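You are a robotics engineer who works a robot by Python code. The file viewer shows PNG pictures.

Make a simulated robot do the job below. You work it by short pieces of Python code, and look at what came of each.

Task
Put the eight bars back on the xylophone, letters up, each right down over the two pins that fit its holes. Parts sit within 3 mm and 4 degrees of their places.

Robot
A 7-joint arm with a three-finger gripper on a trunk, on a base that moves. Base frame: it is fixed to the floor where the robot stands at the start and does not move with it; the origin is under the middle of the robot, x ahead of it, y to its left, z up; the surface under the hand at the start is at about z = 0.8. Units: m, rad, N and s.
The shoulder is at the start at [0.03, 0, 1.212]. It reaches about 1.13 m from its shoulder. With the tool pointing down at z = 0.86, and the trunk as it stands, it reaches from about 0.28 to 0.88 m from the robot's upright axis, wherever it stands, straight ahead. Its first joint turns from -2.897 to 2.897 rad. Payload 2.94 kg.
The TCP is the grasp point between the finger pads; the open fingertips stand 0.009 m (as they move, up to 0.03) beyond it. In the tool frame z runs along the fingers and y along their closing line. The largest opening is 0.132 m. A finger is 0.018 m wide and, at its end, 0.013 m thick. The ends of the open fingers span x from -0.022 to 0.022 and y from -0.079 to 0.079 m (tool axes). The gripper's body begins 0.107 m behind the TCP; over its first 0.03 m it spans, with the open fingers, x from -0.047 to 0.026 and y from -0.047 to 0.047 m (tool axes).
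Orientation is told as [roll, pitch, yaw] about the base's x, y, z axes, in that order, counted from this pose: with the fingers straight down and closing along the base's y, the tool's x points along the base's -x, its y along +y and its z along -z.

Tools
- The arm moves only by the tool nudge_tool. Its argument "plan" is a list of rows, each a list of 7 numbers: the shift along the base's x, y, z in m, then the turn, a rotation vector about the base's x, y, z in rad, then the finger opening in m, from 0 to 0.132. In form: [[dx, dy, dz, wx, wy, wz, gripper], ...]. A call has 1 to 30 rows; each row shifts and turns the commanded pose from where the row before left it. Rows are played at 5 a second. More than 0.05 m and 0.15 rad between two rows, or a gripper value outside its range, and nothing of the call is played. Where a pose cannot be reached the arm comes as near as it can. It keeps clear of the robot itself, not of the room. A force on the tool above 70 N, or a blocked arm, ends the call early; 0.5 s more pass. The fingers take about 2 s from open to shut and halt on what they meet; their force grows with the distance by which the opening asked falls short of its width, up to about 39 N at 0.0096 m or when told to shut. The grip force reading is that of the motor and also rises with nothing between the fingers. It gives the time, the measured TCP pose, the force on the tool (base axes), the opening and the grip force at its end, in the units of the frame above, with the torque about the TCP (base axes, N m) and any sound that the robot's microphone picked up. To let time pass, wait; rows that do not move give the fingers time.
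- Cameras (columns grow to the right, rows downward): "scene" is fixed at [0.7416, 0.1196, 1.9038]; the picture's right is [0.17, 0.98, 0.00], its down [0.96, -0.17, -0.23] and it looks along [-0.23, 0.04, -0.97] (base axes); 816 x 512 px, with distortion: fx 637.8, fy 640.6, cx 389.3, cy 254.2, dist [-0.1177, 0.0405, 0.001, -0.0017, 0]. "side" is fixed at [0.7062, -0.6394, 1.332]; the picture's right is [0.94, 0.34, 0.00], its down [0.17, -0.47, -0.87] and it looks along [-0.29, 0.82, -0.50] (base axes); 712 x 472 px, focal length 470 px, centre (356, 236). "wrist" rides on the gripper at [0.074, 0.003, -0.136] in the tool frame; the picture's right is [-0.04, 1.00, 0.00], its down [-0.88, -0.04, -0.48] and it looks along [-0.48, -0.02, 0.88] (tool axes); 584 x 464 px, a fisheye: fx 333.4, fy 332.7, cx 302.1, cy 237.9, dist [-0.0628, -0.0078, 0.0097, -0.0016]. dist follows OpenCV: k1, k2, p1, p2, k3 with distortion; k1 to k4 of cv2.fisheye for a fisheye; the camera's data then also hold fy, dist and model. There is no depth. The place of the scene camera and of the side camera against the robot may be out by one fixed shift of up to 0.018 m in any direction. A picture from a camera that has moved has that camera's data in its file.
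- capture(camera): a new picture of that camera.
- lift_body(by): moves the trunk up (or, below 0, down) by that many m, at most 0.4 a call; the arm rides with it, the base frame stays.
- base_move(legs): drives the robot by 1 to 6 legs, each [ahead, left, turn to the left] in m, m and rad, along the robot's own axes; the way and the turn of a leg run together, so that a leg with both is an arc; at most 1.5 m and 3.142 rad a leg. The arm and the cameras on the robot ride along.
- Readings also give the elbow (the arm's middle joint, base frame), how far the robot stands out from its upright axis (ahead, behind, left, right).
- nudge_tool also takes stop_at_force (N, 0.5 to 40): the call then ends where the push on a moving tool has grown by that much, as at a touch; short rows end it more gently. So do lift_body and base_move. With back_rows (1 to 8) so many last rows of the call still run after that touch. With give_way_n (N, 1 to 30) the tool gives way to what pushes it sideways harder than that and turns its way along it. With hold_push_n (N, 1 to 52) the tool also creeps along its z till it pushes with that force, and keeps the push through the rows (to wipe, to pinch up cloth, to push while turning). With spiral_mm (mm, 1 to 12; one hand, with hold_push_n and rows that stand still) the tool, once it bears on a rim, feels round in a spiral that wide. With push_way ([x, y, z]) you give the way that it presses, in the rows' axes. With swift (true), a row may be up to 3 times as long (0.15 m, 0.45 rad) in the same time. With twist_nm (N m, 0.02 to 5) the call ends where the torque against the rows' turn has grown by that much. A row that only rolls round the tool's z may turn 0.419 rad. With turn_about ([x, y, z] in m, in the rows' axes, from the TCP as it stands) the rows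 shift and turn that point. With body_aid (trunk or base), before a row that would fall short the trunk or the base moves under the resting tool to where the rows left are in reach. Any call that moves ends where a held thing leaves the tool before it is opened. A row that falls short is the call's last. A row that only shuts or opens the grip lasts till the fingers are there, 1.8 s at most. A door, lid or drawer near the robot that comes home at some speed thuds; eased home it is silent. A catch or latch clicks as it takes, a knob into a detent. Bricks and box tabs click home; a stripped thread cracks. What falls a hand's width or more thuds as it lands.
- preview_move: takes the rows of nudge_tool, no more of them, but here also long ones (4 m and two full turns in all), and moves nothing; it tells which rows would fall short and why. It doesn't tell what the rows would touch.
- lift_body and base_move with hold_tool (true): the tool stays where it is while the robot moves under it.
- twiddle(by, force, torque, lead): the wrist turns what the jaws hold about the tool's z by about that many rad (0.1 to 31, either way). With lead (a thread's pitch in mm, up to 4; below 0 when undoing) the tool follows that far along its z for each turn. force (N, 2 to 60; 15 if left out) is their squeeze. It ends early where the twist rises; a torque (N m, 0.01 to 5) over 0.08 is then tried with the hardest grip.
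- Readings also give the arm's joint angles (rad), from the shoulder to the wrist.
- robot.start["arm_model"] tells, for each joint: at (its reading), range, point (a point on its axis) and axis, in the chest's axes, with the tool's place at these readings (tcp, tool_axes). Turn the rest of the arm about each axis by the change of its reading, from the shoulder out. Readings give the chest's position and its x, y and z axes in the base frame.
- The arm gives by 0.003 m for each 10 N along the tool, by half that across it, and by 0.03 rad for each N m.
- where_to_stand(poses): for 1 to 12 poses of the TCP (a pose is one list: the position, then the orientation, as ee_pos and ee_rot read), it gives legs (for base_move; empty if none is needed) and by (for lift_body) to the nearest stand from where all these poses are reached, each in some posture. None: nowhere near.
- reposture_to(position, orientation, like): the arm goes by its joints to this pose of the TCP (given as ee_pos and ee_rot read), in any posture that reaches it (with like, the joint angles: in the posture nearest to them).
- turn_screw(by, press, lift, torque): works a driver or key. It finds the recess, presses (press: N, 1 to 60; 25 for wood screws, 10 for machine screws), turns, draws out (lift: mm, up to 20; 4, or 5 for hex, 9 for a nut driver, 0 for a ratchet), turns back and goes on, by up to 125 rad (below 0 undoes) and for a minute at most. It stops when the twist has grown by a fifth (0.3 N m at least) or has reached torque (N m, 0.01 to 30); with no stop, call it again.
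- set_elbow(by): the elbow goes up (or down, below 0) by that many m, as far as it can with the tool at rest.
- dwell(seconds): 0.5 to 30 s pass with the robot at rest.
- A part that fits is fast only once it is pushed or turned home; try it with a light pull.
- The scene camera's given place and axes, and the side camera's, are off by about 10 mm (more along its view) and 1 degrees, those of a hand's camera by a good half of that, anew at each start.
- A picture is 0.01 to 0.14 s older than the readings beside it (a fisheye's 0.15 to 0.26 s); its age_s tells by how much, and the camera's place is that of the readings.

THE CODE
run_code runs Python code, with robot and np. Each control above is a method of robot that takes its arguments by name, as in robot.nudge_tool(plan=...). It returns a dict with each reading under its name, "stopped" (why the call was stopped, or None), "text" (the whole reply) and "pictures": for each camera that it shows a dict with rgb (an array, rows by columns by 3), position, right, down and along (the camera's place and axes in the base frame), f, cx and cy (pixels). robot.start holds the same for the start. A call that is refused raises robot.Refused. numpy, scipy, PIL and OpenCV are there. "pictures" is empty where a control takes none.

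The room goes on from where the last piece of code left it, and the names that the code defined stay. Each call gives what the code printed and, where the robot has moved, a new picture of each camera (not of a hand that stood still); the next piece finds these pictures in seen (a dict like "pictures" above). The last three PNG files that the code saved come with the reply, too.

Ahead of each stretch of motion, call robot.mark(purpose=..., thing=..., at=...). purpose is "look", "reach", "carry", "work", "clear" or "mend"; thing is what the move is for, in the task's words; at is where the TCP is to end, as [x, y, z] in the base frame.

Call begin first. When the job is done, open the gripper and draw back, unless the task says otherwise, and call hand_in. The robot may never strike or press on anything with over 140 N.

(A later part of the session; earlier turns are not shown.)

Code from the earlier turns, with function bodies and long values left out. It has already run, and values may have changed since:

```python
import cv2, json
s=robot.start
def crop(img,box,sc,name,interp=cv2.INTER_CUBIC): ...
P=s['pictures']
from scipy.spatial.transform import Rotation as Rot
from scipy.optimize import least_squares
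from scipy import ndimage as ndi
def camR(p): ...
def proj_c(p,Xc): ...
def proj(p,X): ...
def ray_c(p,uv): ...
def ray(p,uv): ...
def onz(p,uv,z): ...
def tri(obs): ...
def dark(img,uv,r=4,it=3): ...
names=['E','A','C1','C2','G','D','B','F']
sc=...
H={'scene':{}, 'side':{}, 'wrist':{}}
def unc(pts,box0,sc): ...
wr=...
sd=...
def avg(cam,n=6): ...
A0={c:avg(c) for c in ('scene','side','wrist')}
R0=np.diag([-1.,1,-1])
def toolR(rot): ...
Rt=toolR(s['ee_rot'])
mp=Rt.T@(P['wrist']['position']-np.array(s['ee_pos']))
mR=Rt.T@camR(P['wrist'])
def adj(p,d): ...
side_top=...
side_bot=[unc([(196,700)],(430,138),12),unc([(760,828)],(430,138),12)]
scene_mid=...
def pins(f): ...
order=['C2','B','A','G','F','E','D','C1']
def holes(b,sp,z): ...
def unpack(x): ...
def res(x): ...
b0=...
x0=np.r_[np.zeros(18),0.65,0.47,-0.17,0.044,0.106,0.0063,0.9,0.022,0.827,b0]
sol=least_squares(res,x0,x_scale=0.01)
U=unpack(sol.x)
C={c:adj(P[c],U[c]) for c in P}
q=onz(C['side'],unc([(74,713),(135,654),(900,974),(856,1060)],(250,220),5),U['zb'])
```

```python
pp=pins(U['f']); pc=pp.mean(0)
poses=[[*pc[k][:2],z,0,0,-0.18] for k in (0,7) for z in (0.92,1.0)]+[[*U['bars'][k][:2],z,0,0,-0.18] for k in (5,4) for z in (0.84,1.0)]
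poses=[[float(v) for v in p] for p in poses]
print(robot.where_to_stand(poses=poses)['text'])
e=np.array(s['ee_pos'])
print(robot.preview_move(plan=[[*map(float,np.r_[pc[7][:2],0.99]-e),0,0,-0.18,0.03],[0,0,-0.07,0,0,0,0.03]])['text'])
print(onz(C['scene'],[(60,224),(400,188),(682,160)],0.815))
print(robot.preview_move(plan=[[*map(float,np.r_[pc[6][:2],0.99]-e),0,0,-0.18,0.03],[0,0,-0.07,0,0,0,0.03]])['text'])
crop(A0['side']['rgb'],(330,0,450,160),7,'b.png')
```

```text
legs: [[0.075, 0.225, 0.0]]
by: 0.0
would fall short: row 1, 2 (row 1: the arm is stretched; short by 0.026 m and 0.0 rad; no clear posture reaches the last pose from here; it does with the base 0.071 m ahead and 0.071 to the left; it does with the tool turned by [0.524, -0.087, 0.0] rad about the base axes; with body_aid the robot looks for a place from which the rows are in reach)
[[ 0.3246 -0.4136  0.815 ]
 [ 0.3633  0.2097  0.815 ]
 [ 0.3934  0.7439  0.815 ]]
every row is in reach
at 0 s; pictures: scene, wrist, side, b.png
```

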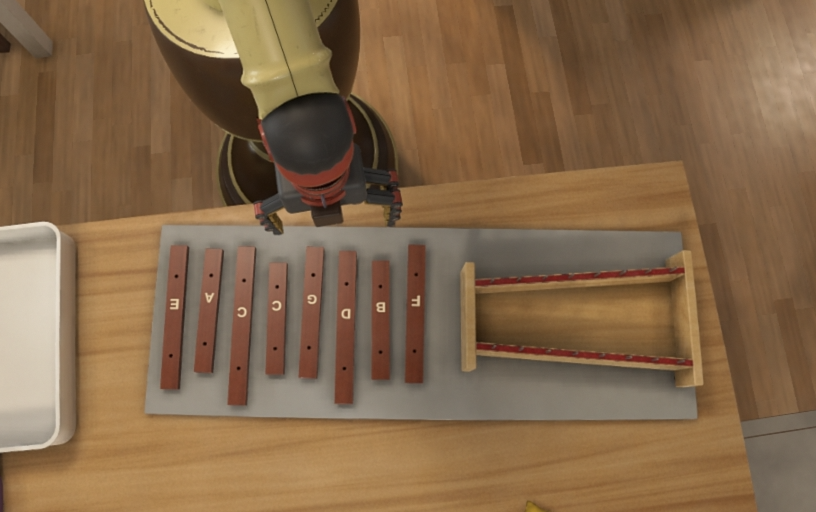

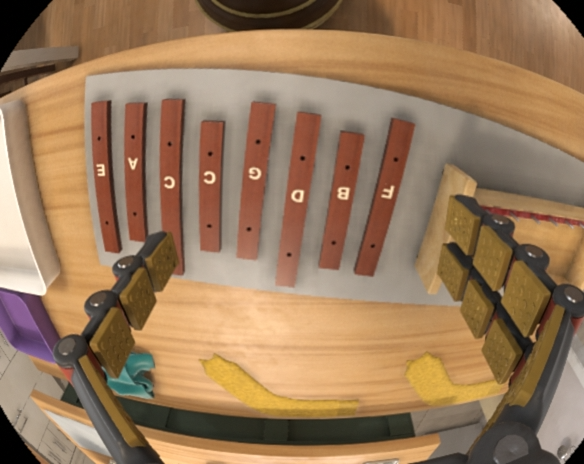

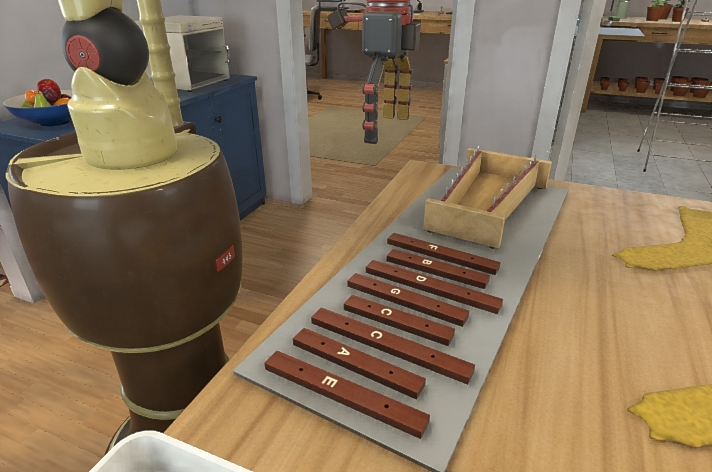

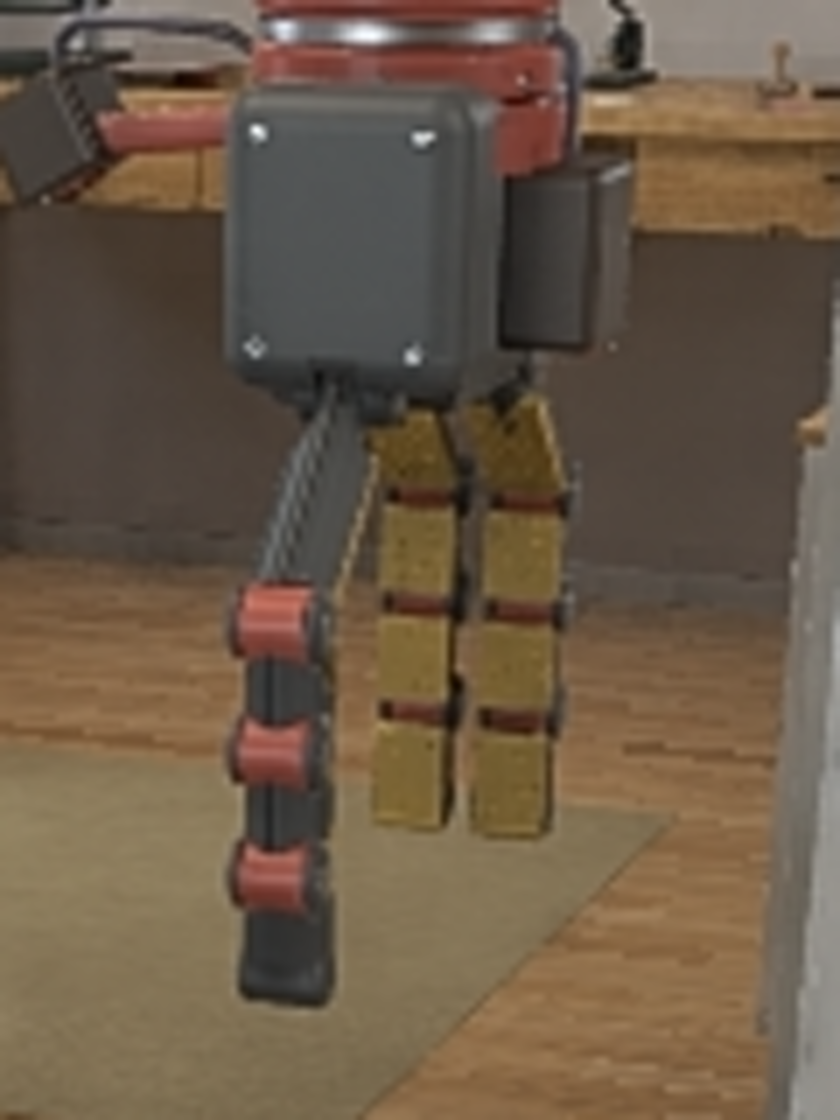

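```python
robot.mark(purpose='reach',thing='xylophone bars',at=[0.49,0.314,1.103])
r=robot.base_move(legs=[[0.0,0.225,0.0]])
print(r['text'])
V=[dict(tag='start',w=A0['wrist'],pos=np.array(s['ee_pos']),rot=np.array(s['ee_rot']),side=A0['side'],scene=A0['scene'])]
def snap(tag,n=4):
    c=robot.capture(camera='side')
    v=dict(tag=tag,w=avg('wrist',n),side=c['pictures']['side'],scene=robot.capture(camera='scene')['pictures']['scene'])
    src=c if 'ee_pos' in c else r
    v['pos']=np.array(src['ee_pos']); v['rot']=np.array(src['ee_rot']); v['gw']=src['gripper_width']
    Rt=toolR(v['rot']); 
    print(len(V),tag,v['pos'],v['rot'],'mount',Rt.T@(v['w']['position']-v['pos']),Rot.from_matrix(mR.T@Rt.T@camR(v['w'])).as_rotvec(),'t',src.get('time_s'))
    V.append(v); return v
v=snap('base')
print(robot.capture(camera='side')['text'])
crop(v['w']['rgb'],(0,0,584,464),2.5,'c.png')
```

```text
time_s: 1.9
ee_pos: [0.4902, 0.3114, 1.1025]
ee_rot: [-0.001, 0.002, -0.001]
ft_force: [-0.7, 0.0, -0.2]
wrist_torque: [0.04, -0.01, -0.02]
gripper_width: 0.132
grip_force: 0.0
joint angles: [-0.183, -0.045, 0.511, 1.829, 0.0, 0.843, 0.185]
elbow: [0.1574, 0.2479, 1.6144]
trunk travel left (down, up): [-0.275, 0.265]
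robot x, y, heading: [-0.0013, 0.2275, -0.004]
stands out: [0.549, 0.27, 0.271, 0.27]
chest position: [0.0035, 0.226, 1.2115]
chest axes: [[1.0, -0.0005, -0.0034], [0.0005, 1.0, -0.0001], [0.0034, 0.0001, 1.0]]
1 base [0.4902 0.3114 1.1025] [-0.001  0.002 -0.001] mount [ 0.0739  0.0038 -0.1356] [ 0.001   0.0017 -0.001 ] t 1.9
taken
at 2 s; pictures: scene, wrist, side, c.png
```

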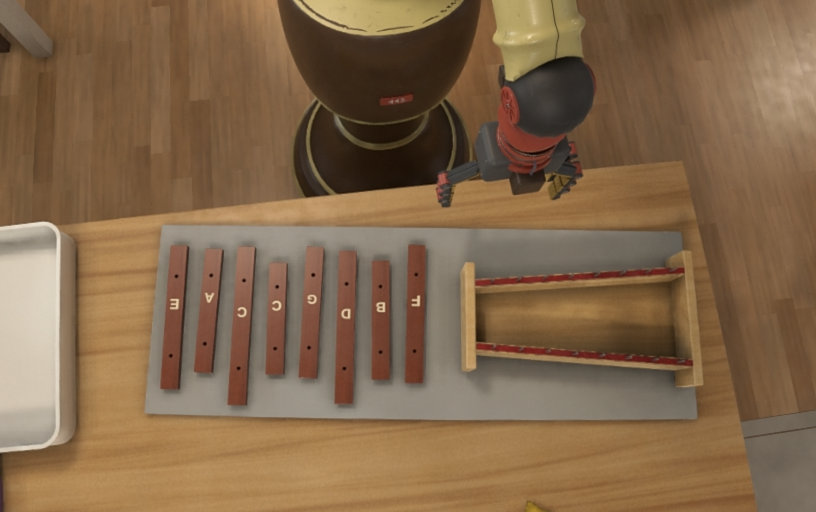

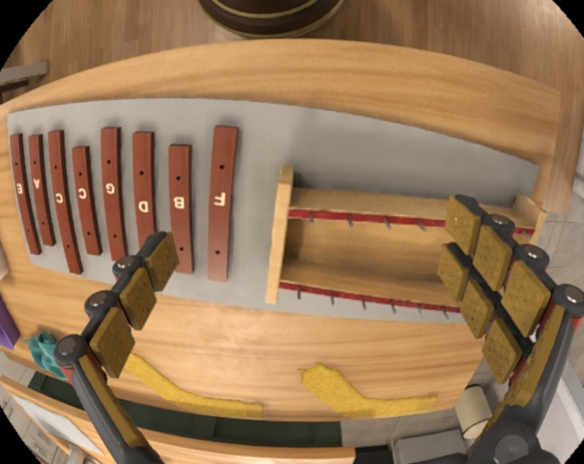

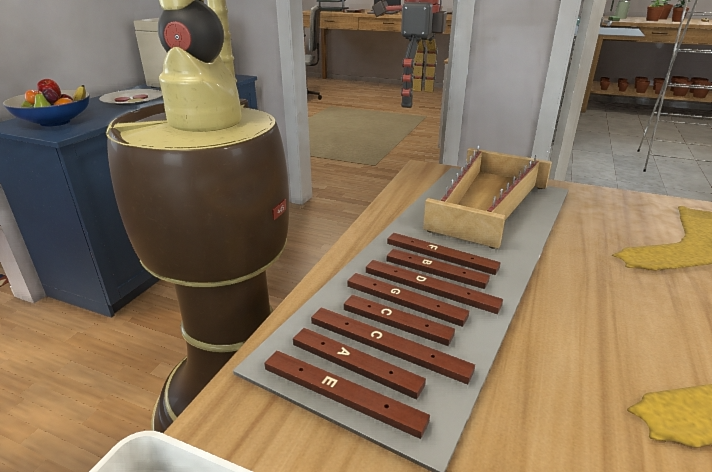

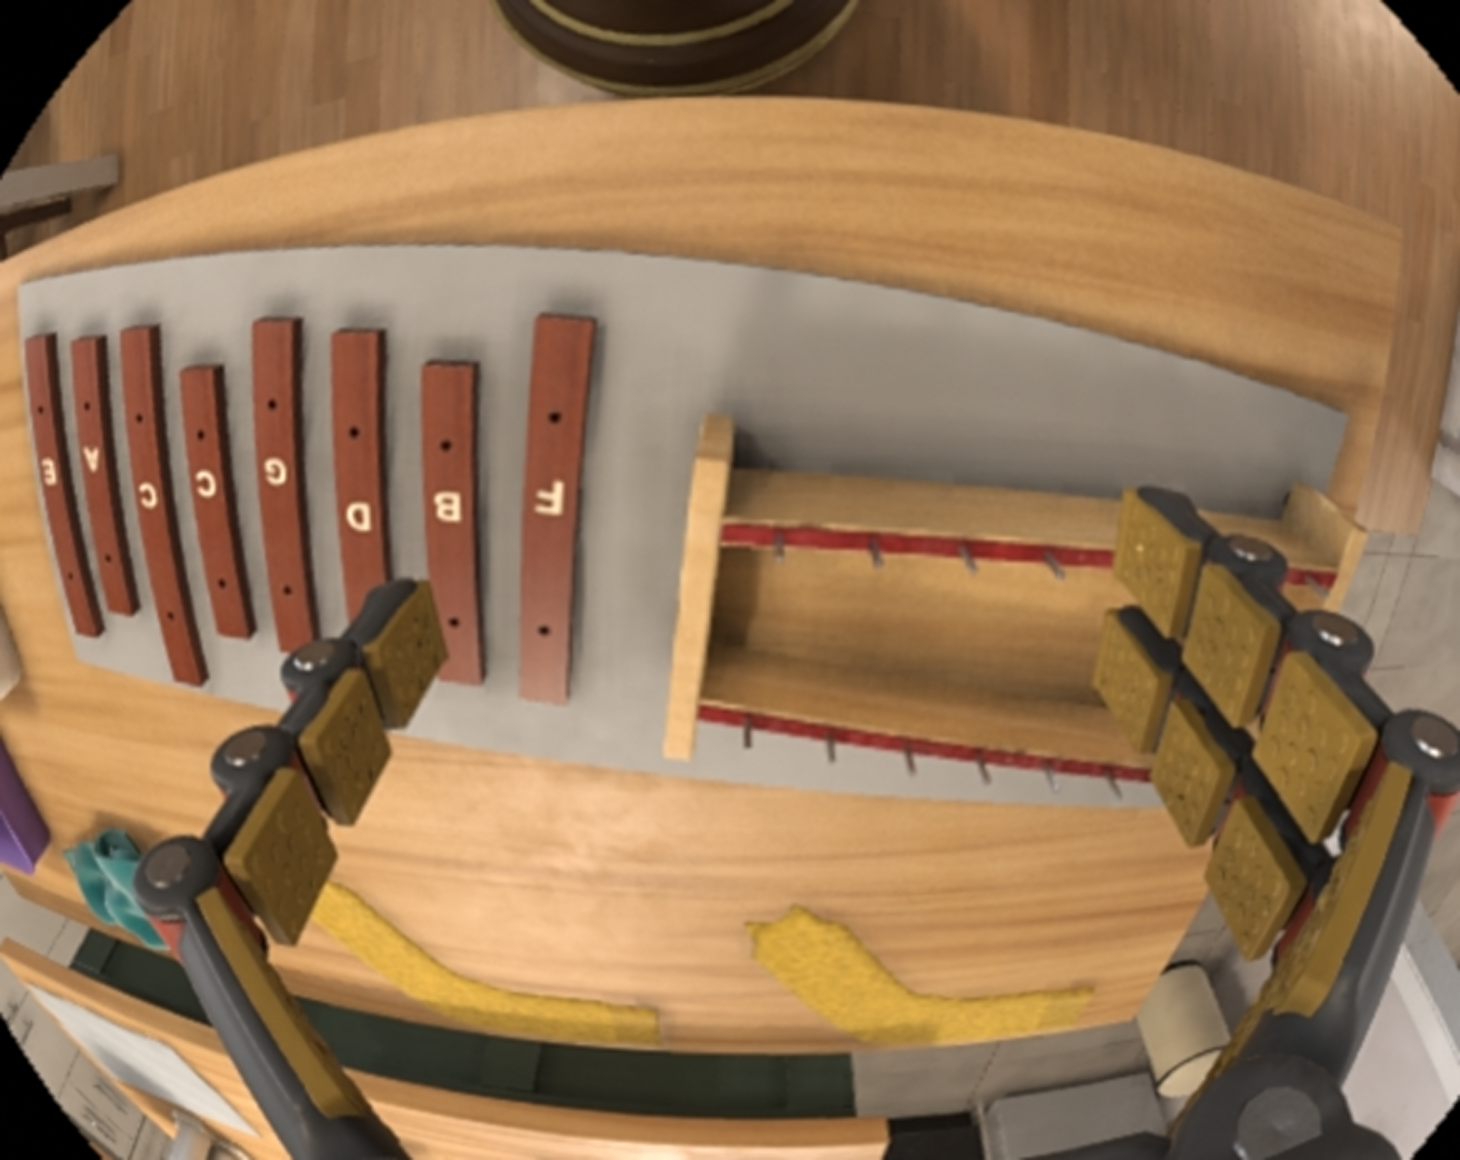

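```python
from scipy.interpolate import CubicSpline
cmd=dict(p=np.array(r['ee_pos'],float),R=Rot.from_euler('xyz',r['ee_rot']),g=0.132)
def rounded(pts,rad=0.05):
    pts=[np.array(p,float) for p in pts]; out=[pts[0]]
    for i in range(1,len(pts)-1):
        a,b,c=pts[i-1],pts[i],pts[i+1]; la,lc=np.linalg.norm(a-b),np.linalg.norm(c-b)
        ra=min(rad,la*(0.7 if i==1 else 0.5)); rc=min(rad*2,lc*(0.9 if i==len(pts)-2 else 0.5))
        p0=b+(a-b)/la*ra; p2=b+(c-b)/lc*rc
        for t in np.linspace(0,1,20): out.append((1-t)**2*p0+2*t*(1-t)*b+t*t*p2)
    out.append(pts[-1]); return np.array(out)
def mkplan(wps,rot=None,g=None,step=0.04,nmin=2,grange=(0,0.8),rrange=(0.1,0.9),rad=0.05):
    path=rounded([cmd['p']]+list(wps),rad); L=np.r_[0,np.cumsum(np.linalg.norm(np.diff(path,axis=0),axis=1))]
    n=max(nmin,int(np.ceil(L[-1]/step))+(3 if L[-1]>0.1 else 0))
    w=np.ones(n)
    if n>=6: w[:3]=[.3,.6,.9]; w[-3:]=[.8,.5,.2]
    elif n>=3: w[0]=.6; w[-1]=.5
    f=np.r_[0,np.cumsum(w)]/w.sum()
    pts=np.array([np.interp(f*L[-1],L,path[:,k]) for k in range(3)]).T
    Rn=cmd['R'] if rot is None else (rot if isinstance(rot,Rot) else Rot.from_euler('xyz',rot))
    rv=(Rn*cmd['R'].inv()).as_rotvec(); fr=np.clip((f-rrange[0])/(rrange[1]-rrange[0]),0,1)
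    g=cmd['g'] if g is None else g; fg=np.clip((f-grange[0])/(grange[1]-grange[0]),0,1)
    plan=[[*map(float,pts[i+1]-pts[i]),*map(float,rv*(fr[i+1]-fr[i])),float(cmd['g']+(g-cmd['g'])*fg[i+1])] for i in range(n)]
    return plan
LOG=[]
def play(plan,**kw):
    global r
    r=robot.nudge_tool(plan=plan,**kw)
    for row in plan:
        cmd['p']=cmd['p']+row[:3]; cmd['R']=Rot.from_rotvec(row[3:6])*cmd['R']; cmd['g']=row[6]
    print('t',r['time_s'],'cmd',cmd['p'],cmd['R'].as_euler('xyz'),'| meas',r['ee_pos'],r['ee_rot'],'F',r['ft_force'],'T',r['wrist_torque'],'w',r['gripper_width'],r['grip_force'],'stop',r['stopped'])
    extra=[l for l in r['text'].split('\n') if l.split(':')[0] not in s]
    if extra: print('   ',extra)
    LOG.append((cmd['p'].copy(),cmd['R'],r['ee_pos'],r['ee_rot']))
    return r
def go(wps,rot=None,g=None,kw={},**k): return play(mkplan(wps,rot,g,**k),**kw)
b=U['bars'][7]; tgt=[b[0],b[1],0.905]
robot.mark(purpose='reach',thing='long C bar',at=[float(b[0]),float(b[1]),0.85])
go([[b[0]-0.005,b[1]+0.03,0.96],tgt],[0,0,b[2]],0.046,grange=(0,0.5))
v=snap('aboveC1')
crop(v['w']['rgb'],(0,0,584,464),2.5,'c.png')
crop(v['side']['rgb'],(310,200,480,400),6,'b.png')
```

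```text
t 6.1 cmd [ 0.5618 -0.0988  0.905 ] [ 0.      0.     -0.1811] | meas [0.5608, -0.0969, 0.9064] [0.004, -0.001, -0.18] F [0.4, -0.8, 0.3] T [0.03, 0.01, 0.0] w 0.0462 0.1 stop None
    ["joints allow a turn about the tool's z of: [3.316, -2.618]"]
2 aboveC1 [ 0.5608 -0.0969  0.9064] [ 0.004 -0.001 -0.18 ] mount [ 0.0746  0.0033 -0.1377] [ 0.0003 -0.0001 -0.0004] t 6.1
at 6 s; pictures: scene, wrist, side, c.png, b.png
```

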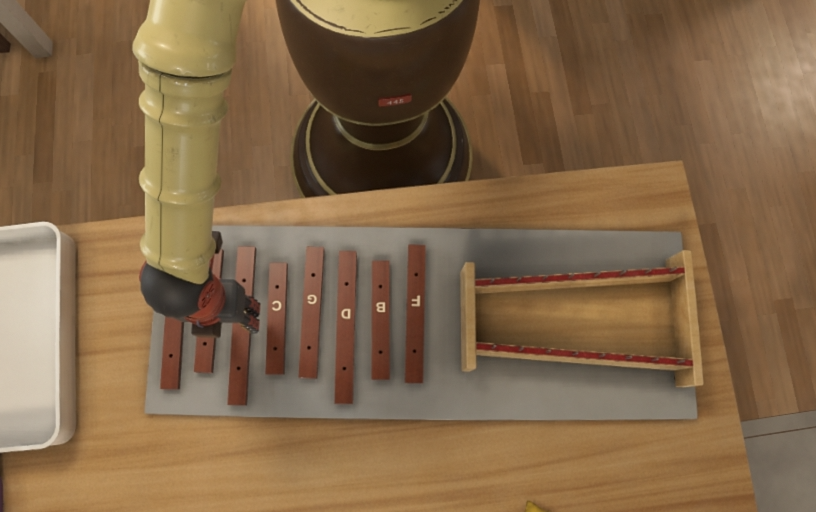

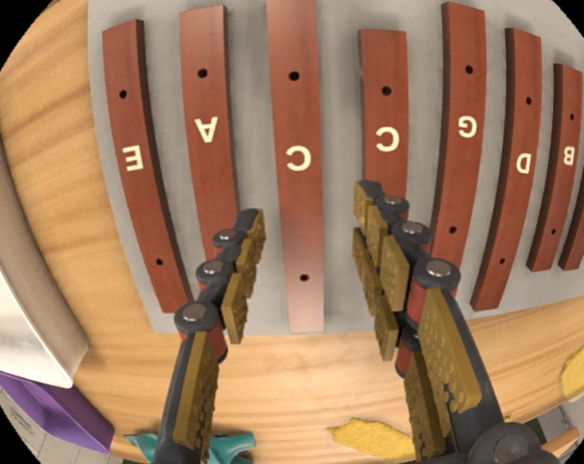

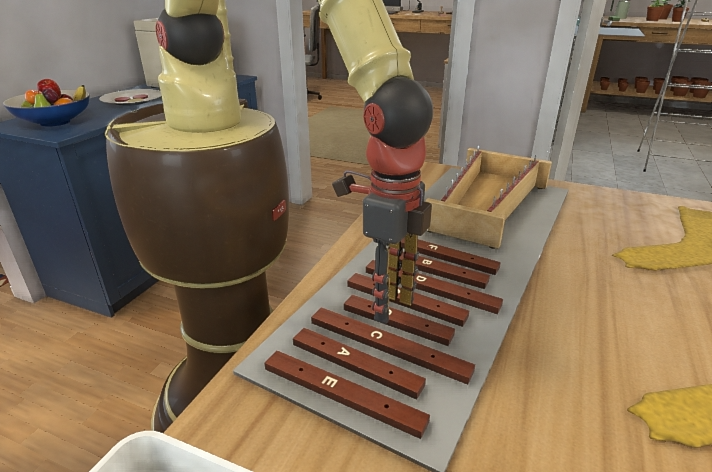

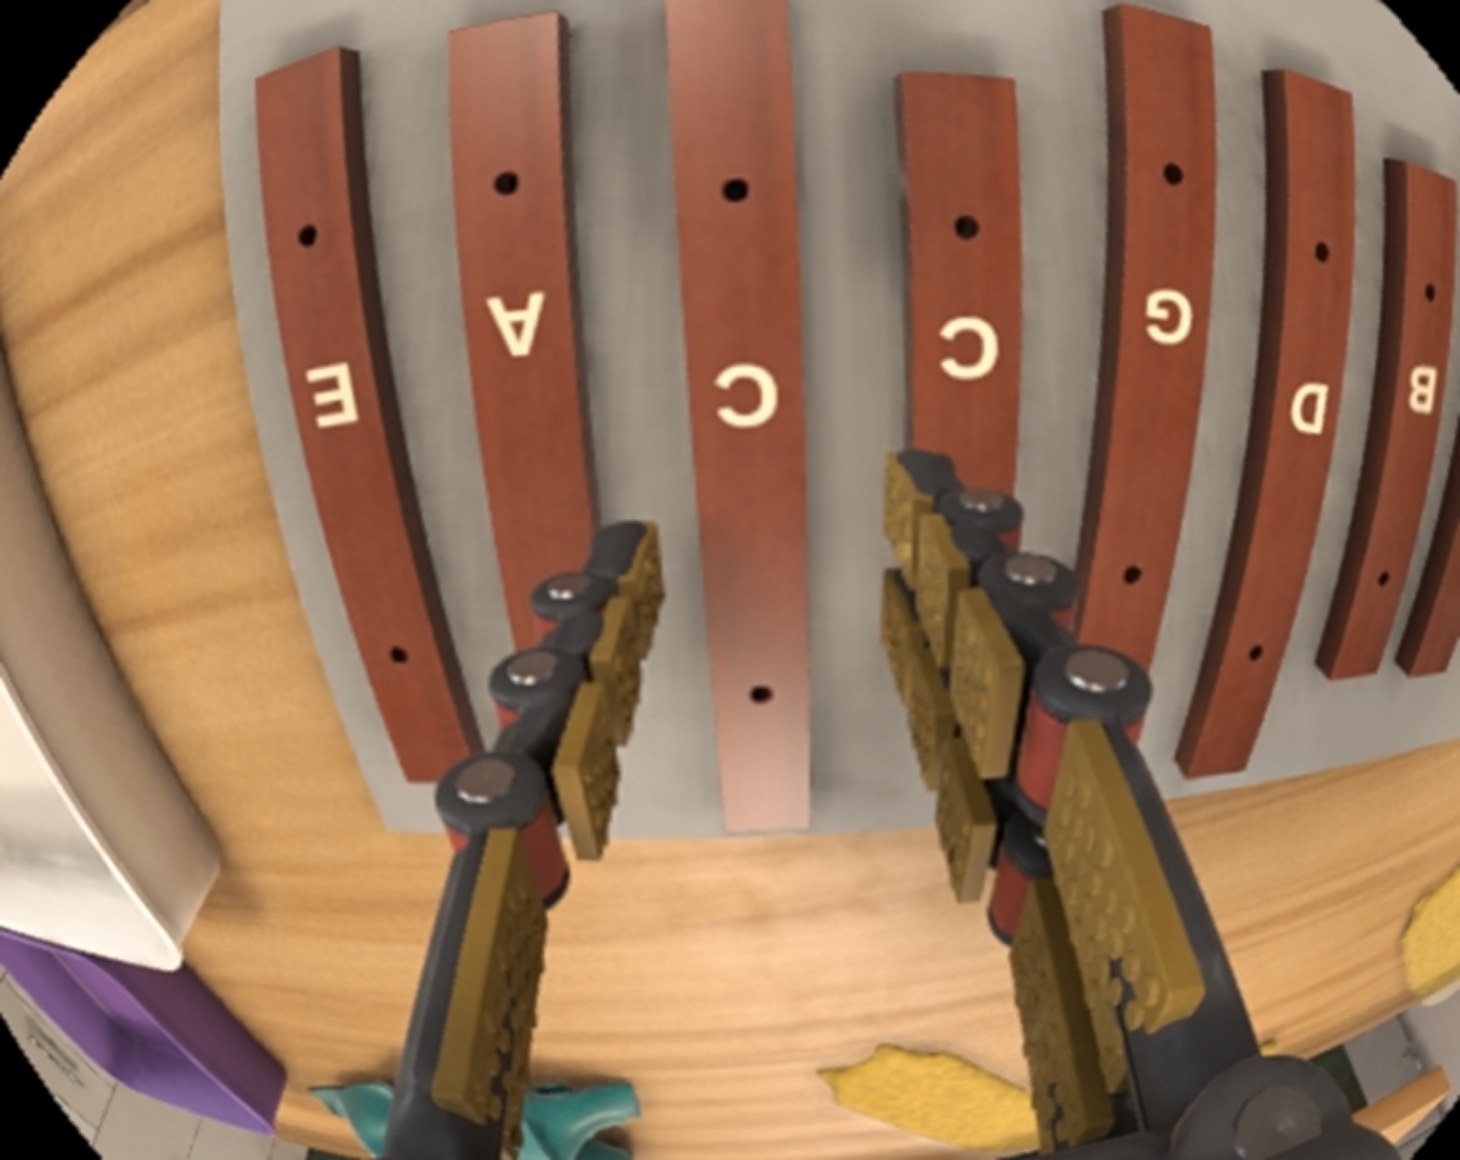

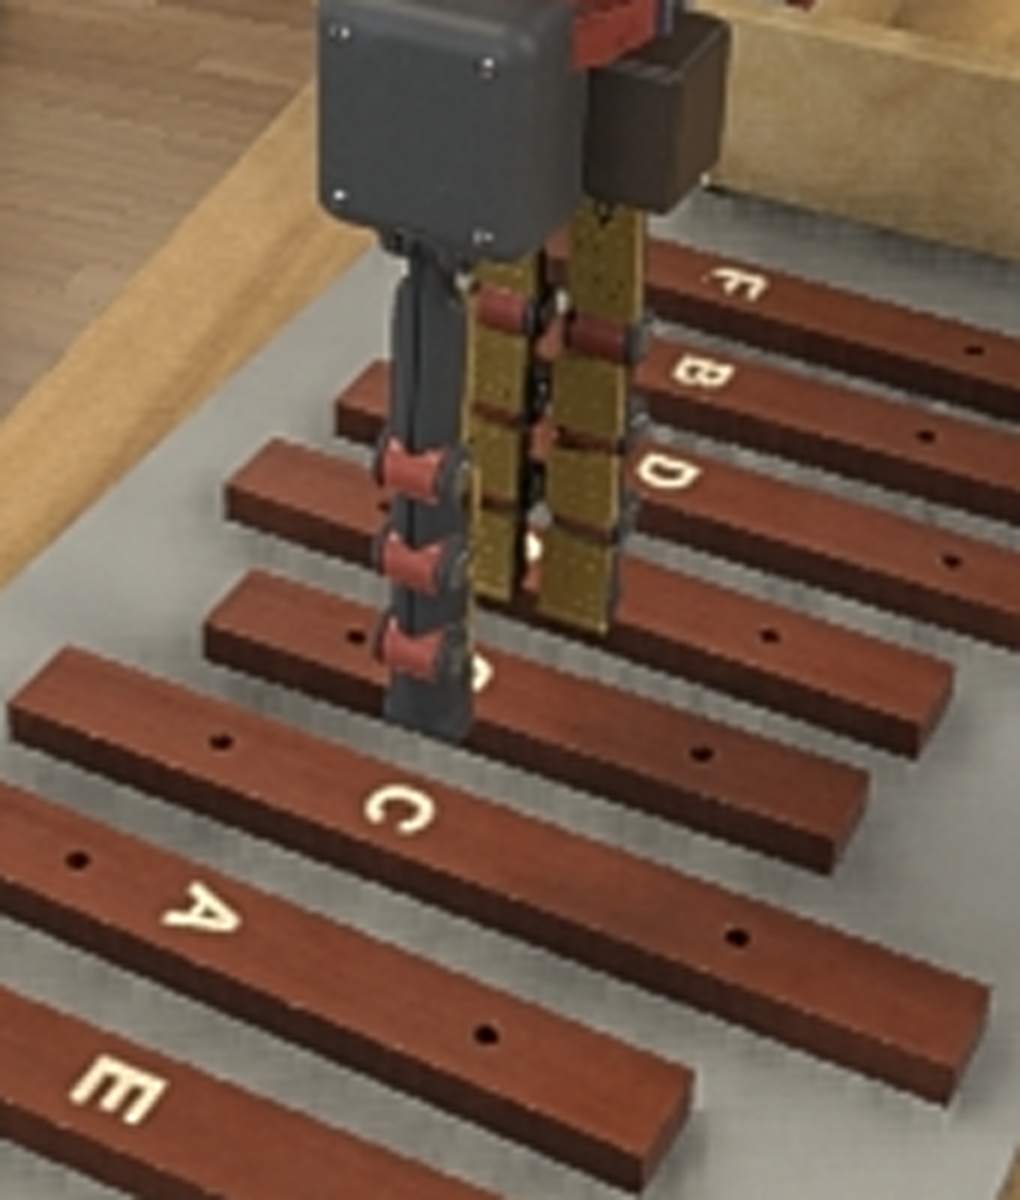

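```python
def holefit(p,X,rad=0.003,show=None):
    # rectify round the predicted hole, fit a circle to the dark rim
    X=np.array(X,float); img=p['rgb'][...,0].astype(np.float32)
    for it in range(4):
        an=np.linspace(0,2*np.pi,36,endpoint=False); rr=np.linspace(0.0005,0.0062,58)
        pts=X+np.stack([np.outer(np.cos(an),rr),np.outer(np.sin(an),rr),np.zeros((36,58))],-1)
        uv=proj(p,pts.reshape(-1,3)); g=ndi.map_coordinates(img,[uv[:,1],uv[:,0]],order=1).reshape(36,58)
        bg=np.median(g[:,-8:]); lo=np.percentile(g[:,:25],15); th=(bg+lo)/2; E=[]
        for a,row in zip(an,g):
            k=np.where(row<th)[0]
            if len(k) and k[-1]<57:
                k=k[-1]; q=rr[k]+(rr[1]-rr[0])*(th-row[k])/(row[k+1]-row[k]); E.append([q*np.cos(a),q*np.sin(a)])
        if len(E)<15: return None
        E=np.array(E)*1000; f=least_squares(lambda c:np.hypot(*(E-c[:2]).T)-c[2],[0,0,3],loss='soft_l1',f_scale=0.15)
        X=X+np.r_[f.x[:2]/1000,0]
    return dict(uv=proj(p,X)[0],r=f.x[2],rms=np.sqrt(np.mean(f.fun**2)),n=len(E),X=X,con=(bg-lo)/bg)
def findhole(p,X,search=0.007):
    img=ndi.gaussian_filter(p['rgb'][...,0].astype(np.float32),1.0)
    g=np.linspace(-search,search,29); gx,gy=np.meshgrid(g,g); pts=np.array(X)+np.c_[gx.ravel(),gy.ravel(),0*gx.ravel()]
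    uv=proj(p,pts); h,w=img.shape
    if uv.min()<2 or uv[:,0].max()>w-3 or uv[:,1].max()>h-3: return None
    val=ndi.map_coordinates(img,[uv[:,1],uv[:,0]],order=1); m=val<(val.min()+np.median(val))/2
    if not m.any(): return None
    f=holefit(p,pts[m].mean(0))
    if f is None or f['n']<34 or f['rms']>0.3 or not 2.2<f['r']<4 or f['con']<0.4: return None
    return f
OBS=[]  # (view,cam,kind,id,uv,sigma)
for k,n in enumerate(order):
    for c in ('scene','side'):
        for i in range(2): OBS.append((0,c,'hole',(k,i),H[c][n][i],0.15))
for j in range(2):
    for k in range(8):
        OBS.append((0,'side','pin',(j,k,0),side_top[j][k],0.6)); OBS.append((0,'scene','pin',(j,k,.5),scene_mid[j][k],0.6))
    OBS.append((0,'side','pin',(j,0,1),side_bot[j][0],0.7))
def addholes(vi,ks=range(8)):
    p=adj(V[vi]['w'],U['wrist']); out=[]
    for k in ks:
        X=holes(U['bars'][k],U['f'][4]+U['f'][5]*k,U['zb'])
        for i in range(2):
            f=findhole(p,X[i])
            if f: OBS.append((vi,'w','hole',(k,i),f['uv'],0.15)); out.append((order[k],i,round(float(f['r']),2),((f['X']-X[i])[:2]*1000).round(1).tolist()))
    print(vi,out)
for vi in range(3): addholes(vi)
V[0]['gw']=0.132
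crop(V[2]['w']['rgb'],(215,165,415,275),7,'a.png')
crop(V[2]['side']['rgb'],(360,280,430,335),16,'b.png')
im=np.hstack([V[1]['w']['rgb'][185:305,120:200],V[1]['w']['rgb'][185:305,425:505]]); crop(im,(0,0,160,120),8,'c.png')
```

```text
0 [('C2', 0, 2.82, [0.0, -0.1]), ('C2', 1, 2.86, [-0.1, 0.0]), ('B', 0, 2.72, [0.1, 0.0]), ('B', 1, 2.93, [-0.2, -0.0]), ('A', 0, 2.75, [-0.0, 0.1]), ('A', 1, 2.91, [0.0, -0.2]), ('G', 0, 2.77, [-0.0, -0.1]), ('G', 1, 2.89, [-0.0, 0.0]), ('F', 0, 2.84, [-0.0, 0.1]), ('F', 1, 2.9, [0.2, 0.0]), ('E', 0, 2.89, [0.0, 0.1]), ('E', 1, 2.95, [0.1, -0.1]), ('D', 0, 2.8, [0.1, -0.0]), ('D', 1, 3.03, [-0.2, -0.1]), ('C1', 0, 2.77, [0.2, -0.0])]
1 [('C2', 0, 2.91, [0.5, 1.6]), ('C2', 1, 3.07, [-0.6, 1.7]), ('B', 0, 2.79, [0.2, -0.2]), ('B', 1, 2.89, [-0.4, 0.1]), ('A', 0, 3.11, [0.9, 3.1]), ('G', 0, 2.85, [0.7, 0.8]), ('G', 1, 2.93, [-0.4, 1.2]), ('F', 0, 2.76, [0.6, -0.6]), ('F', 1, 2.93, [-0.4, -0.4]), ('D', 0, 2.87, [0.2, 0.3]), ('C1', 0, 2.95, [0.7, 2.3])]
2 [('C2', 0, 3.05, [0.1, 0.5]), ('B', 0, 2.85, [0.2, 1.1]), ('B', 1, 2.9, [0.6, 1.7]), ('A', 0, 3.1, [0.2, 0.2]), ('G', 0, 3.07, [0.2, 0.7]), ('G', 1, 2.99, [0.4, 0.7]), ('E', 0, 2.98, [0.4, 0.2]), ('E', 1, 2.9, [0.4, 0.2]), ('D', 0, 3.02, [0.1, 1.1]), ('D', 1, 2.91, [0.6, 1.1]), ('C1', 0, 3.02, [0.2, 0.4]), ('C1', 1, 3.04, [0.4, 0.3])]
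at 6 s; pictures: a.png, b.png, c.png
```

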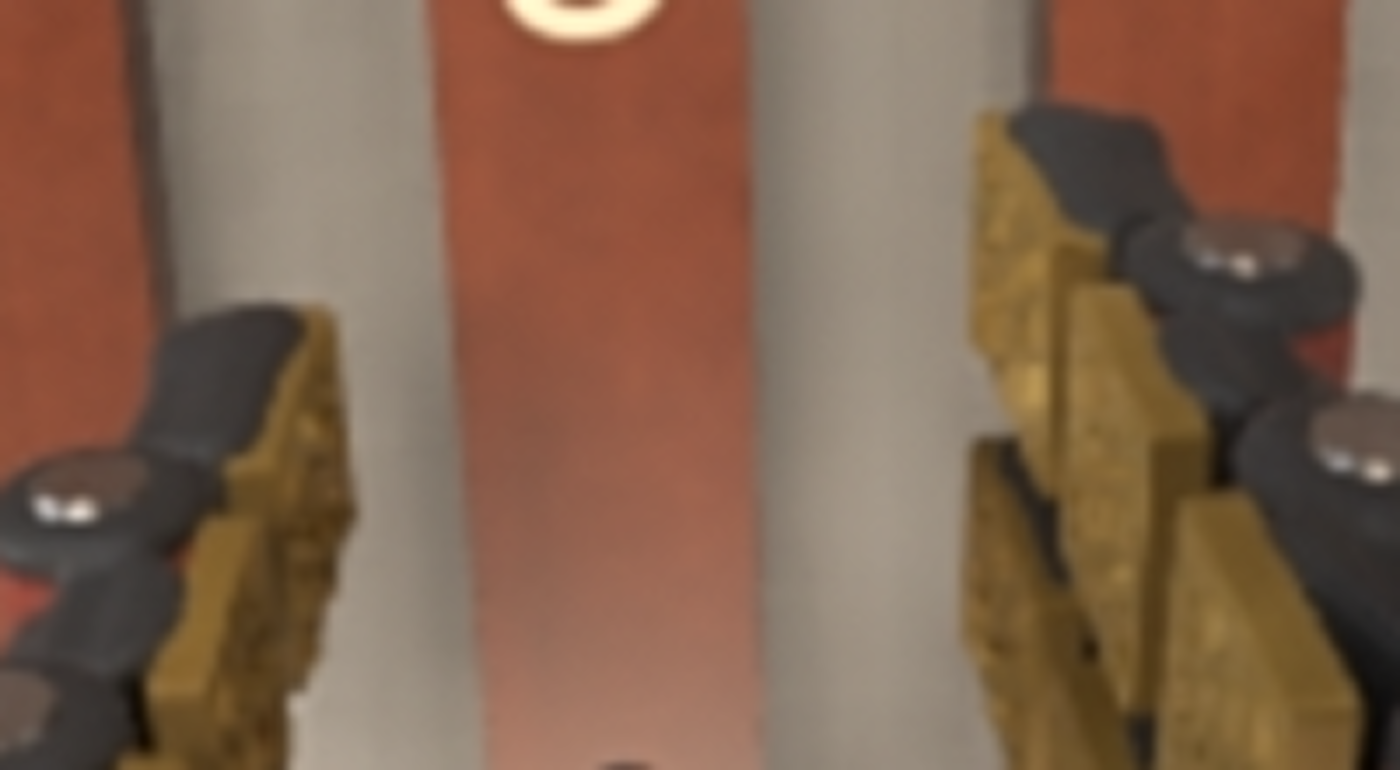

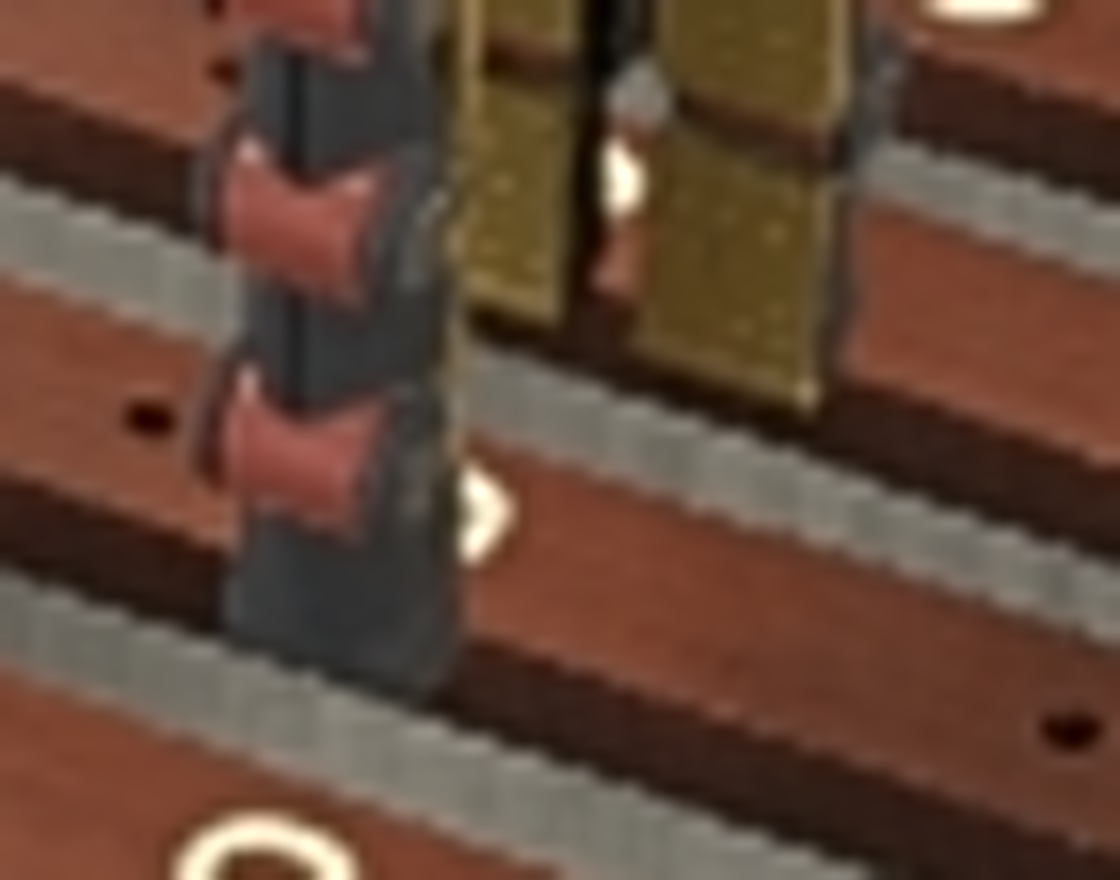

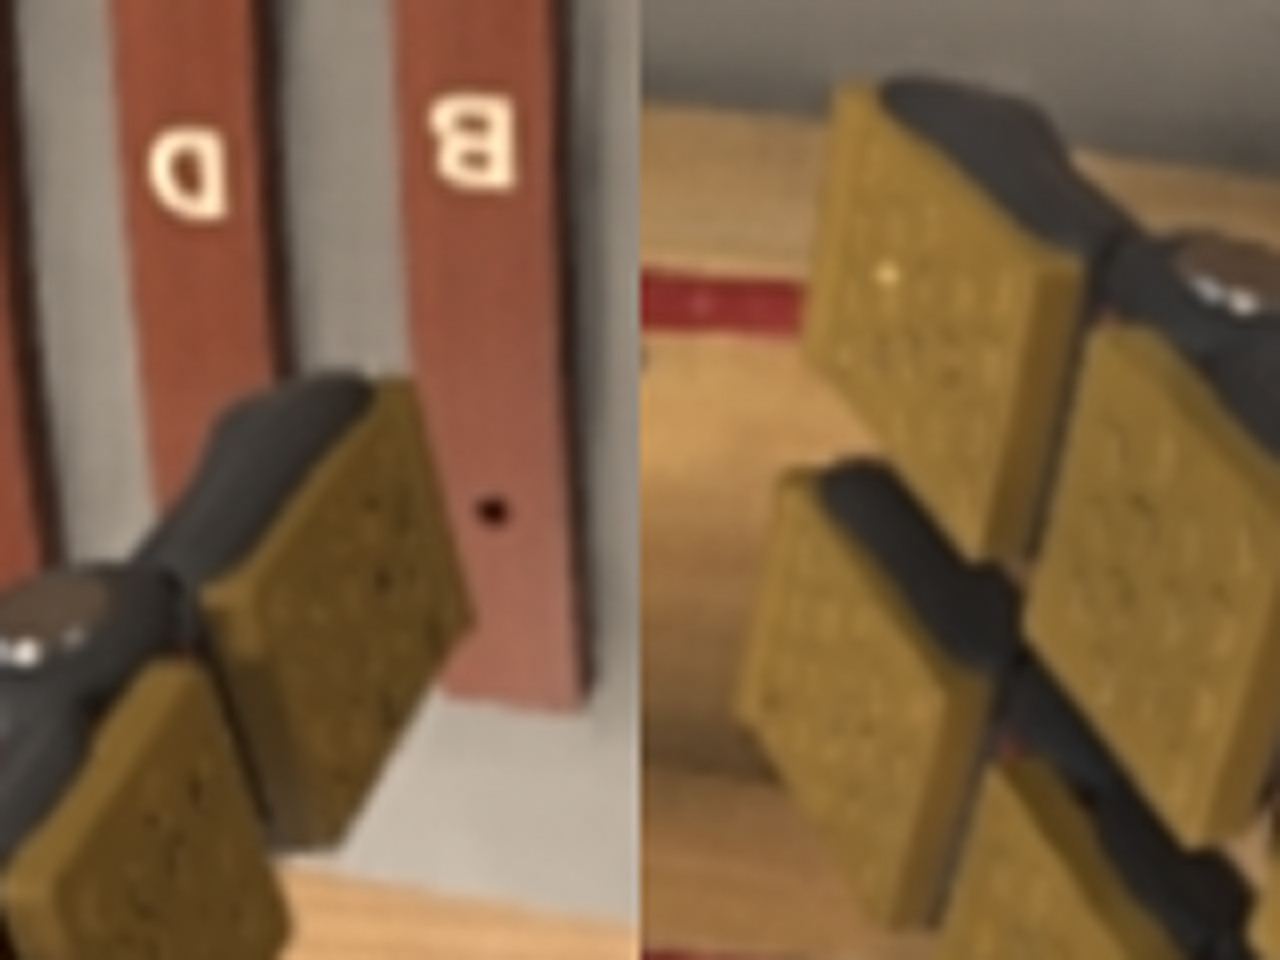

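```python
tipx=[(0.009,-1),(-0.009,-1),(0.022,1),(0.004,1),(-0.004,1),(-0.022,1)]
uv=np.r_[unc([(413,378),(475,622)],(120,185),8),unc([(835,82),(802,360),(778,470),(735,715)],(345,185),8)]
for t,q in zip(tipx,uv): OBS.append((1,'w','tip',(*t,0),q,0.7))
for t,q in zip(tipx,unc([(333,308),(357,517),(977,112),(972,345),(972,440),(962,637)],(215,165),7)): OBS.append((2,'w','tip',(*t,1),q,0.7))
for t,q in zip(tipx[3:],unc([(555,322),(632,350),(812,410)],(360,280),16)): OBS.append((2,'side','tip',(*t,1),q,0.5))
for t,q in zip(tipx[2:],unc([(372,825),(443,830),(470,833),(543,838)],(330,0),7)): OBS.append((0,'side','tip',(*t,0),q,0.5))
mp0=np.array([0.074,0.003,-0.136])
X=dict(scene=U['scene'].copy(),side=U['side'].copy(),mount=np.zeros(6),nom=np.zeros(6),f=U['f'].copy(),ph=np.array([0.023]),zb=np.array([U['zb']]),bars=U['bars'].ravel().copy(),tip=np.array([0.009,0.132,0.029,0.046]))
def tool(u,vi):
    d=u['v%d'%vi]; return V[vi]['pos']+d[:3], Rot.from_rotvec(d[3:]).as_matrix()@toolR(V[vi]['rot'])
def wcam_at(u,p,R,key='mount'):
    q=dict(P['wrist']); q['position']=p+R@(mp0+u[key][:3]); R2=R@mR@Rot.from_rotvec(u[key][3:]).as_matrix(); q['right'],q['down'],q['along']=R2.T; return q
def wcam(u,vi,key='mount'):
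    q=wcam_at(u,*tool(u,vi),key); q['rgb']=V[vi]['w']['rgb']; return q
def span(u,k): return u['f'][4]+u['f'][5]*k
def heldpts(u,k):
    h=u['h%d'%k]; e=Rot.from_euler('yz',[h[4],h[3]]).apply([-1,0,0]); return np.array([h[:3]-e*span(u,k)/2,h[:3]+e*span(u,k)/2])
SIG=dict(ep=0.0007,er=0.0015,cp=0.0007,cr=0.0015)
EXTRA=[]
def resid(u,detail=False):
    r=[]; det=[]
    for c in ('scene','side'): r+=[u[c][:3]/0.012,u[c][3:]/0.015]
    r+=[u['mount'][:3]/0.004,u['mount'][3:]/0.008,u['nom'][:3]/0.0004,u['nom'][3:]/0.003,(u['tip']-[0.009,0.132,0.029,0.0462])/[0.0007,0.0007,0.003,0.0007]]
    C={c:adj(P[c],u[c]) for c in ('scene','side')}; pp=pins(u['f']); B=u['bars'].reshape(8,3)
    HH=[holes(B[k],span(u,k),u['zb'][0]) for k in range(8)]
    for vi in USE:
        d=u['v%d'%vi]; r+=[d[:3]/SIG['ep'],d[3:]/SIG['er']]
        q=wcam(u,vi,'nom'); r+=[(q['position']-V[vi]['w']['position'])/SIG['cp'],Rot.from_matrix(camR(q)@camR(V[vi]['w']).T).as_rotvec()/SIG['cr']]
        if detail: print(vi,V[vi]['tag'],'ee',(d*1000).round(1),'cam',(np.r_[r[-2]*SIG['cp'],r[-1]*SIG['cr']]*1000).round(1),end=' ')
        tp,tR=tool(u,vi); C['w']=wcam(u,vi)
        for c in C:
            O=[o for o in OBS if o[0]==vi and o[1]==c]
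            if not O: continue
            Xs=[]
            for o in O:
                i=o[3]
                if o[2]=='hole': Xs.append(HH[i[0]][i[1]])
                elif o[2]=='pin': Xs.append(pp[i[0],i[1]]-[0,0,u['ph'][0]*i[2]])
                elif o[2]=='tip': Xs.append(tp+tR@[i[0],i[1]*u['tip'][2*i[2]+1]/2,u['tip'][2*i[2]]])
                elif o[2]=='held': Xs.append(tp+tR@heldpts(u,i[0])[i[1]])
                elif o[2]=='pt': Xs.append(u[i])
            e=proj(C[c],np.array(Xs))-np.array([o[4] for o in O]); r.append((e/np.array([o[5] for o in O])[:,None]).ravel())
            if detail: print(c,len(O),np.sqrt(np.mean(e**2)).round(2),end='; '); det+=list(zip(O,e))
        if detail: print()
    for fn in EXTRA: r.append(np.atleast_1d(fn(u)))
    return det if detail else np.concatenate(r)
def solve(keys=None,use=None,verbose=True):
    global USE,SD
    USE=list(range(len(V))) if use is None else use
    for vi in USE: X.setdefault('v%d'%vi,np.zeros(6))
    keys=[k for k in X if not(k[0]=='v' and int(k[1:]) not in USE)] if keys is None else keys
    idx=np.cumsum([0]+[len(X[k]) for k in keys])
    def un(x): return {k:x[idx[i]:idx[i+1]] for i,k in enumerate(keys)}
    so=least_squares(lambda x:resid({**X,**un(x)}),np.concatenate([X[k] for k in keys]),x_scale=0.01,loss='soft_l1',f_scale=2.5,max_nfev=15,ftol=1e-5)
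    X.update(un(so.x)); SD=un(np.sqrt(np.diag(np.linalg.pinv(so.jac.T@so.jac))))
    if verbose:
        for k in keys:
            if k[0]!='v' and k!='bars': print(k,X[k],'+-',SD[k])
    return resid(X,True)
det=solve()
print(X['bars'].reshape(8,3))
for o,e in det:
    if o[2]=='tip': print(o[:4],e.round(1))
```

```text
scene [ 0.0017 -0.0004  0.0036  0.0035 -0.0002 -0.0085] +- [0.0031 0.0039 0.0034 0.0035 0.0028 0.0017]
side [-0.0058  0.0012 -0.      0.0044  0.003   0.0043] +- [0.0015 0.0027 0.0023 0.0011 0.0017 0.0012]
mount [ 0.0011 -0.0042  0.0045 -0.0031  0.0001 -0.0002] +- [0.0004 0.0003 0.0028 0.0013 0.0013 0.0015]
nom [ 0.0005 -0.0009  0.0003  0.0008 -0.0001 -0.0003] +- [0.0004 0.0005 0.0004 0.0012 0.0012 0.0011]
f [ 0.65    0.4573 -0.1793  0.043   0.1048  0.0063  0.9155] +- [0.0009 0.0014 0.0025 0.0002 0.0003 0.     0.0029]
ph [0.0237] +- [0.0013]
zb [0.8294] +- [0.0029]
tip [0.0012 0.134  0.0223 0.0472] +- [0.0028 0.0007 0.0028 0.0005]
0 start ee [ 0.5  2.7  1.   1.4 -1.4  0.1] cam [ 0.2  0.8 -0.3  1.3 -0.6  0.3] scene 32 0.13; side 38 0.37; w 15 0.06; 
1 base ee [-0.   4.5  1.5  0.1 -0.5  1.2] cam [-0.7  2.7  1.6 -1.1 -0.6 -0.3] w 17 1.51; 
2 aboveC1 ee [ 0.8  1.6  1.8 -0.  -0.6 -0.2] cam [ 0.6  0.4 -0.2  0.1 -0.2 -0.3] side 3 0.92; w 18 1.07; 
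[[ 0.5594 -0.0411 -0.1635]
 [ 0.5912  0.1327 -0.1642]
 [ 0.5265 -0.1549 -0.2002]
 [ 0.5582  0.0191 -0.1986]
 [ 0.59    0.1928 -0.1984]
 [ 0.5277 -0.215  -0.164 ]
 [ 0.5924  0.0727 -0.18  ]
 [ 0.5607 -0.1012 -0.1814]]
(0, 'side', 'tip', (0.022, 1, 0)) [ 0.2 -1.6]
(0, 'side', 'tip', (0.004, 1, 0)) [-0.2 -1.5]
(0, 'side', 'tip', (-0.004, 1, 0)) [ 0.4 -1.5]
(0, 'side', 'tip', (-0.022, 1, 0)) [-0.1 -1.3]
(1, 'w', 'tip', (0.009, -1, 0)) [-0.5 -0.2]
(1, 'w', 'tip', (-0.009, -1, 0)) [-0.2  0.9]
(1, 'w', 'tip', (0.022, 1, 0)) [5.  0.6]
(1, 'w', 'tip', (0.004, 1, 0)) [4.  0.2]
(1, 'w', 'tip', (-0.004, 1, 0)) [4.4 0.8]
(1, 'w', 'tip', (-0.022, 1, 0)) [ 3.9 -0.1]
(2, 'side', 'tip', (0.004, 1, 1)) [ 0.6 -1. ]
(2, 'side', 'tip', (-0.004, 1, 1)) [ 0.5 -1.2]
(2, 'side', 'tip', (-0.022, 1, 1)) [-0.1 -1.4]
(2, 'w', 'tip', (0.009, -1, 1)) [1.3 0. ]
(2, 'w', 'tip', (-0.009, -1, 1)) [1.1 1.3]
(2, 'w', 'tip', (0.022, 1, 1)) [3.1 0.2]
(2, 'w', 'tip', (0.004, 1, 1)) [3.1 0. ]
(2, 'w', 'tip', (-0.004, 1, 1)) [2.6 0.3]
(2, 'w', 'tip', (-0.022, 1, 1)) [2.9 1.4]
at 6 s; pictures: none, as the robot has not moved
```

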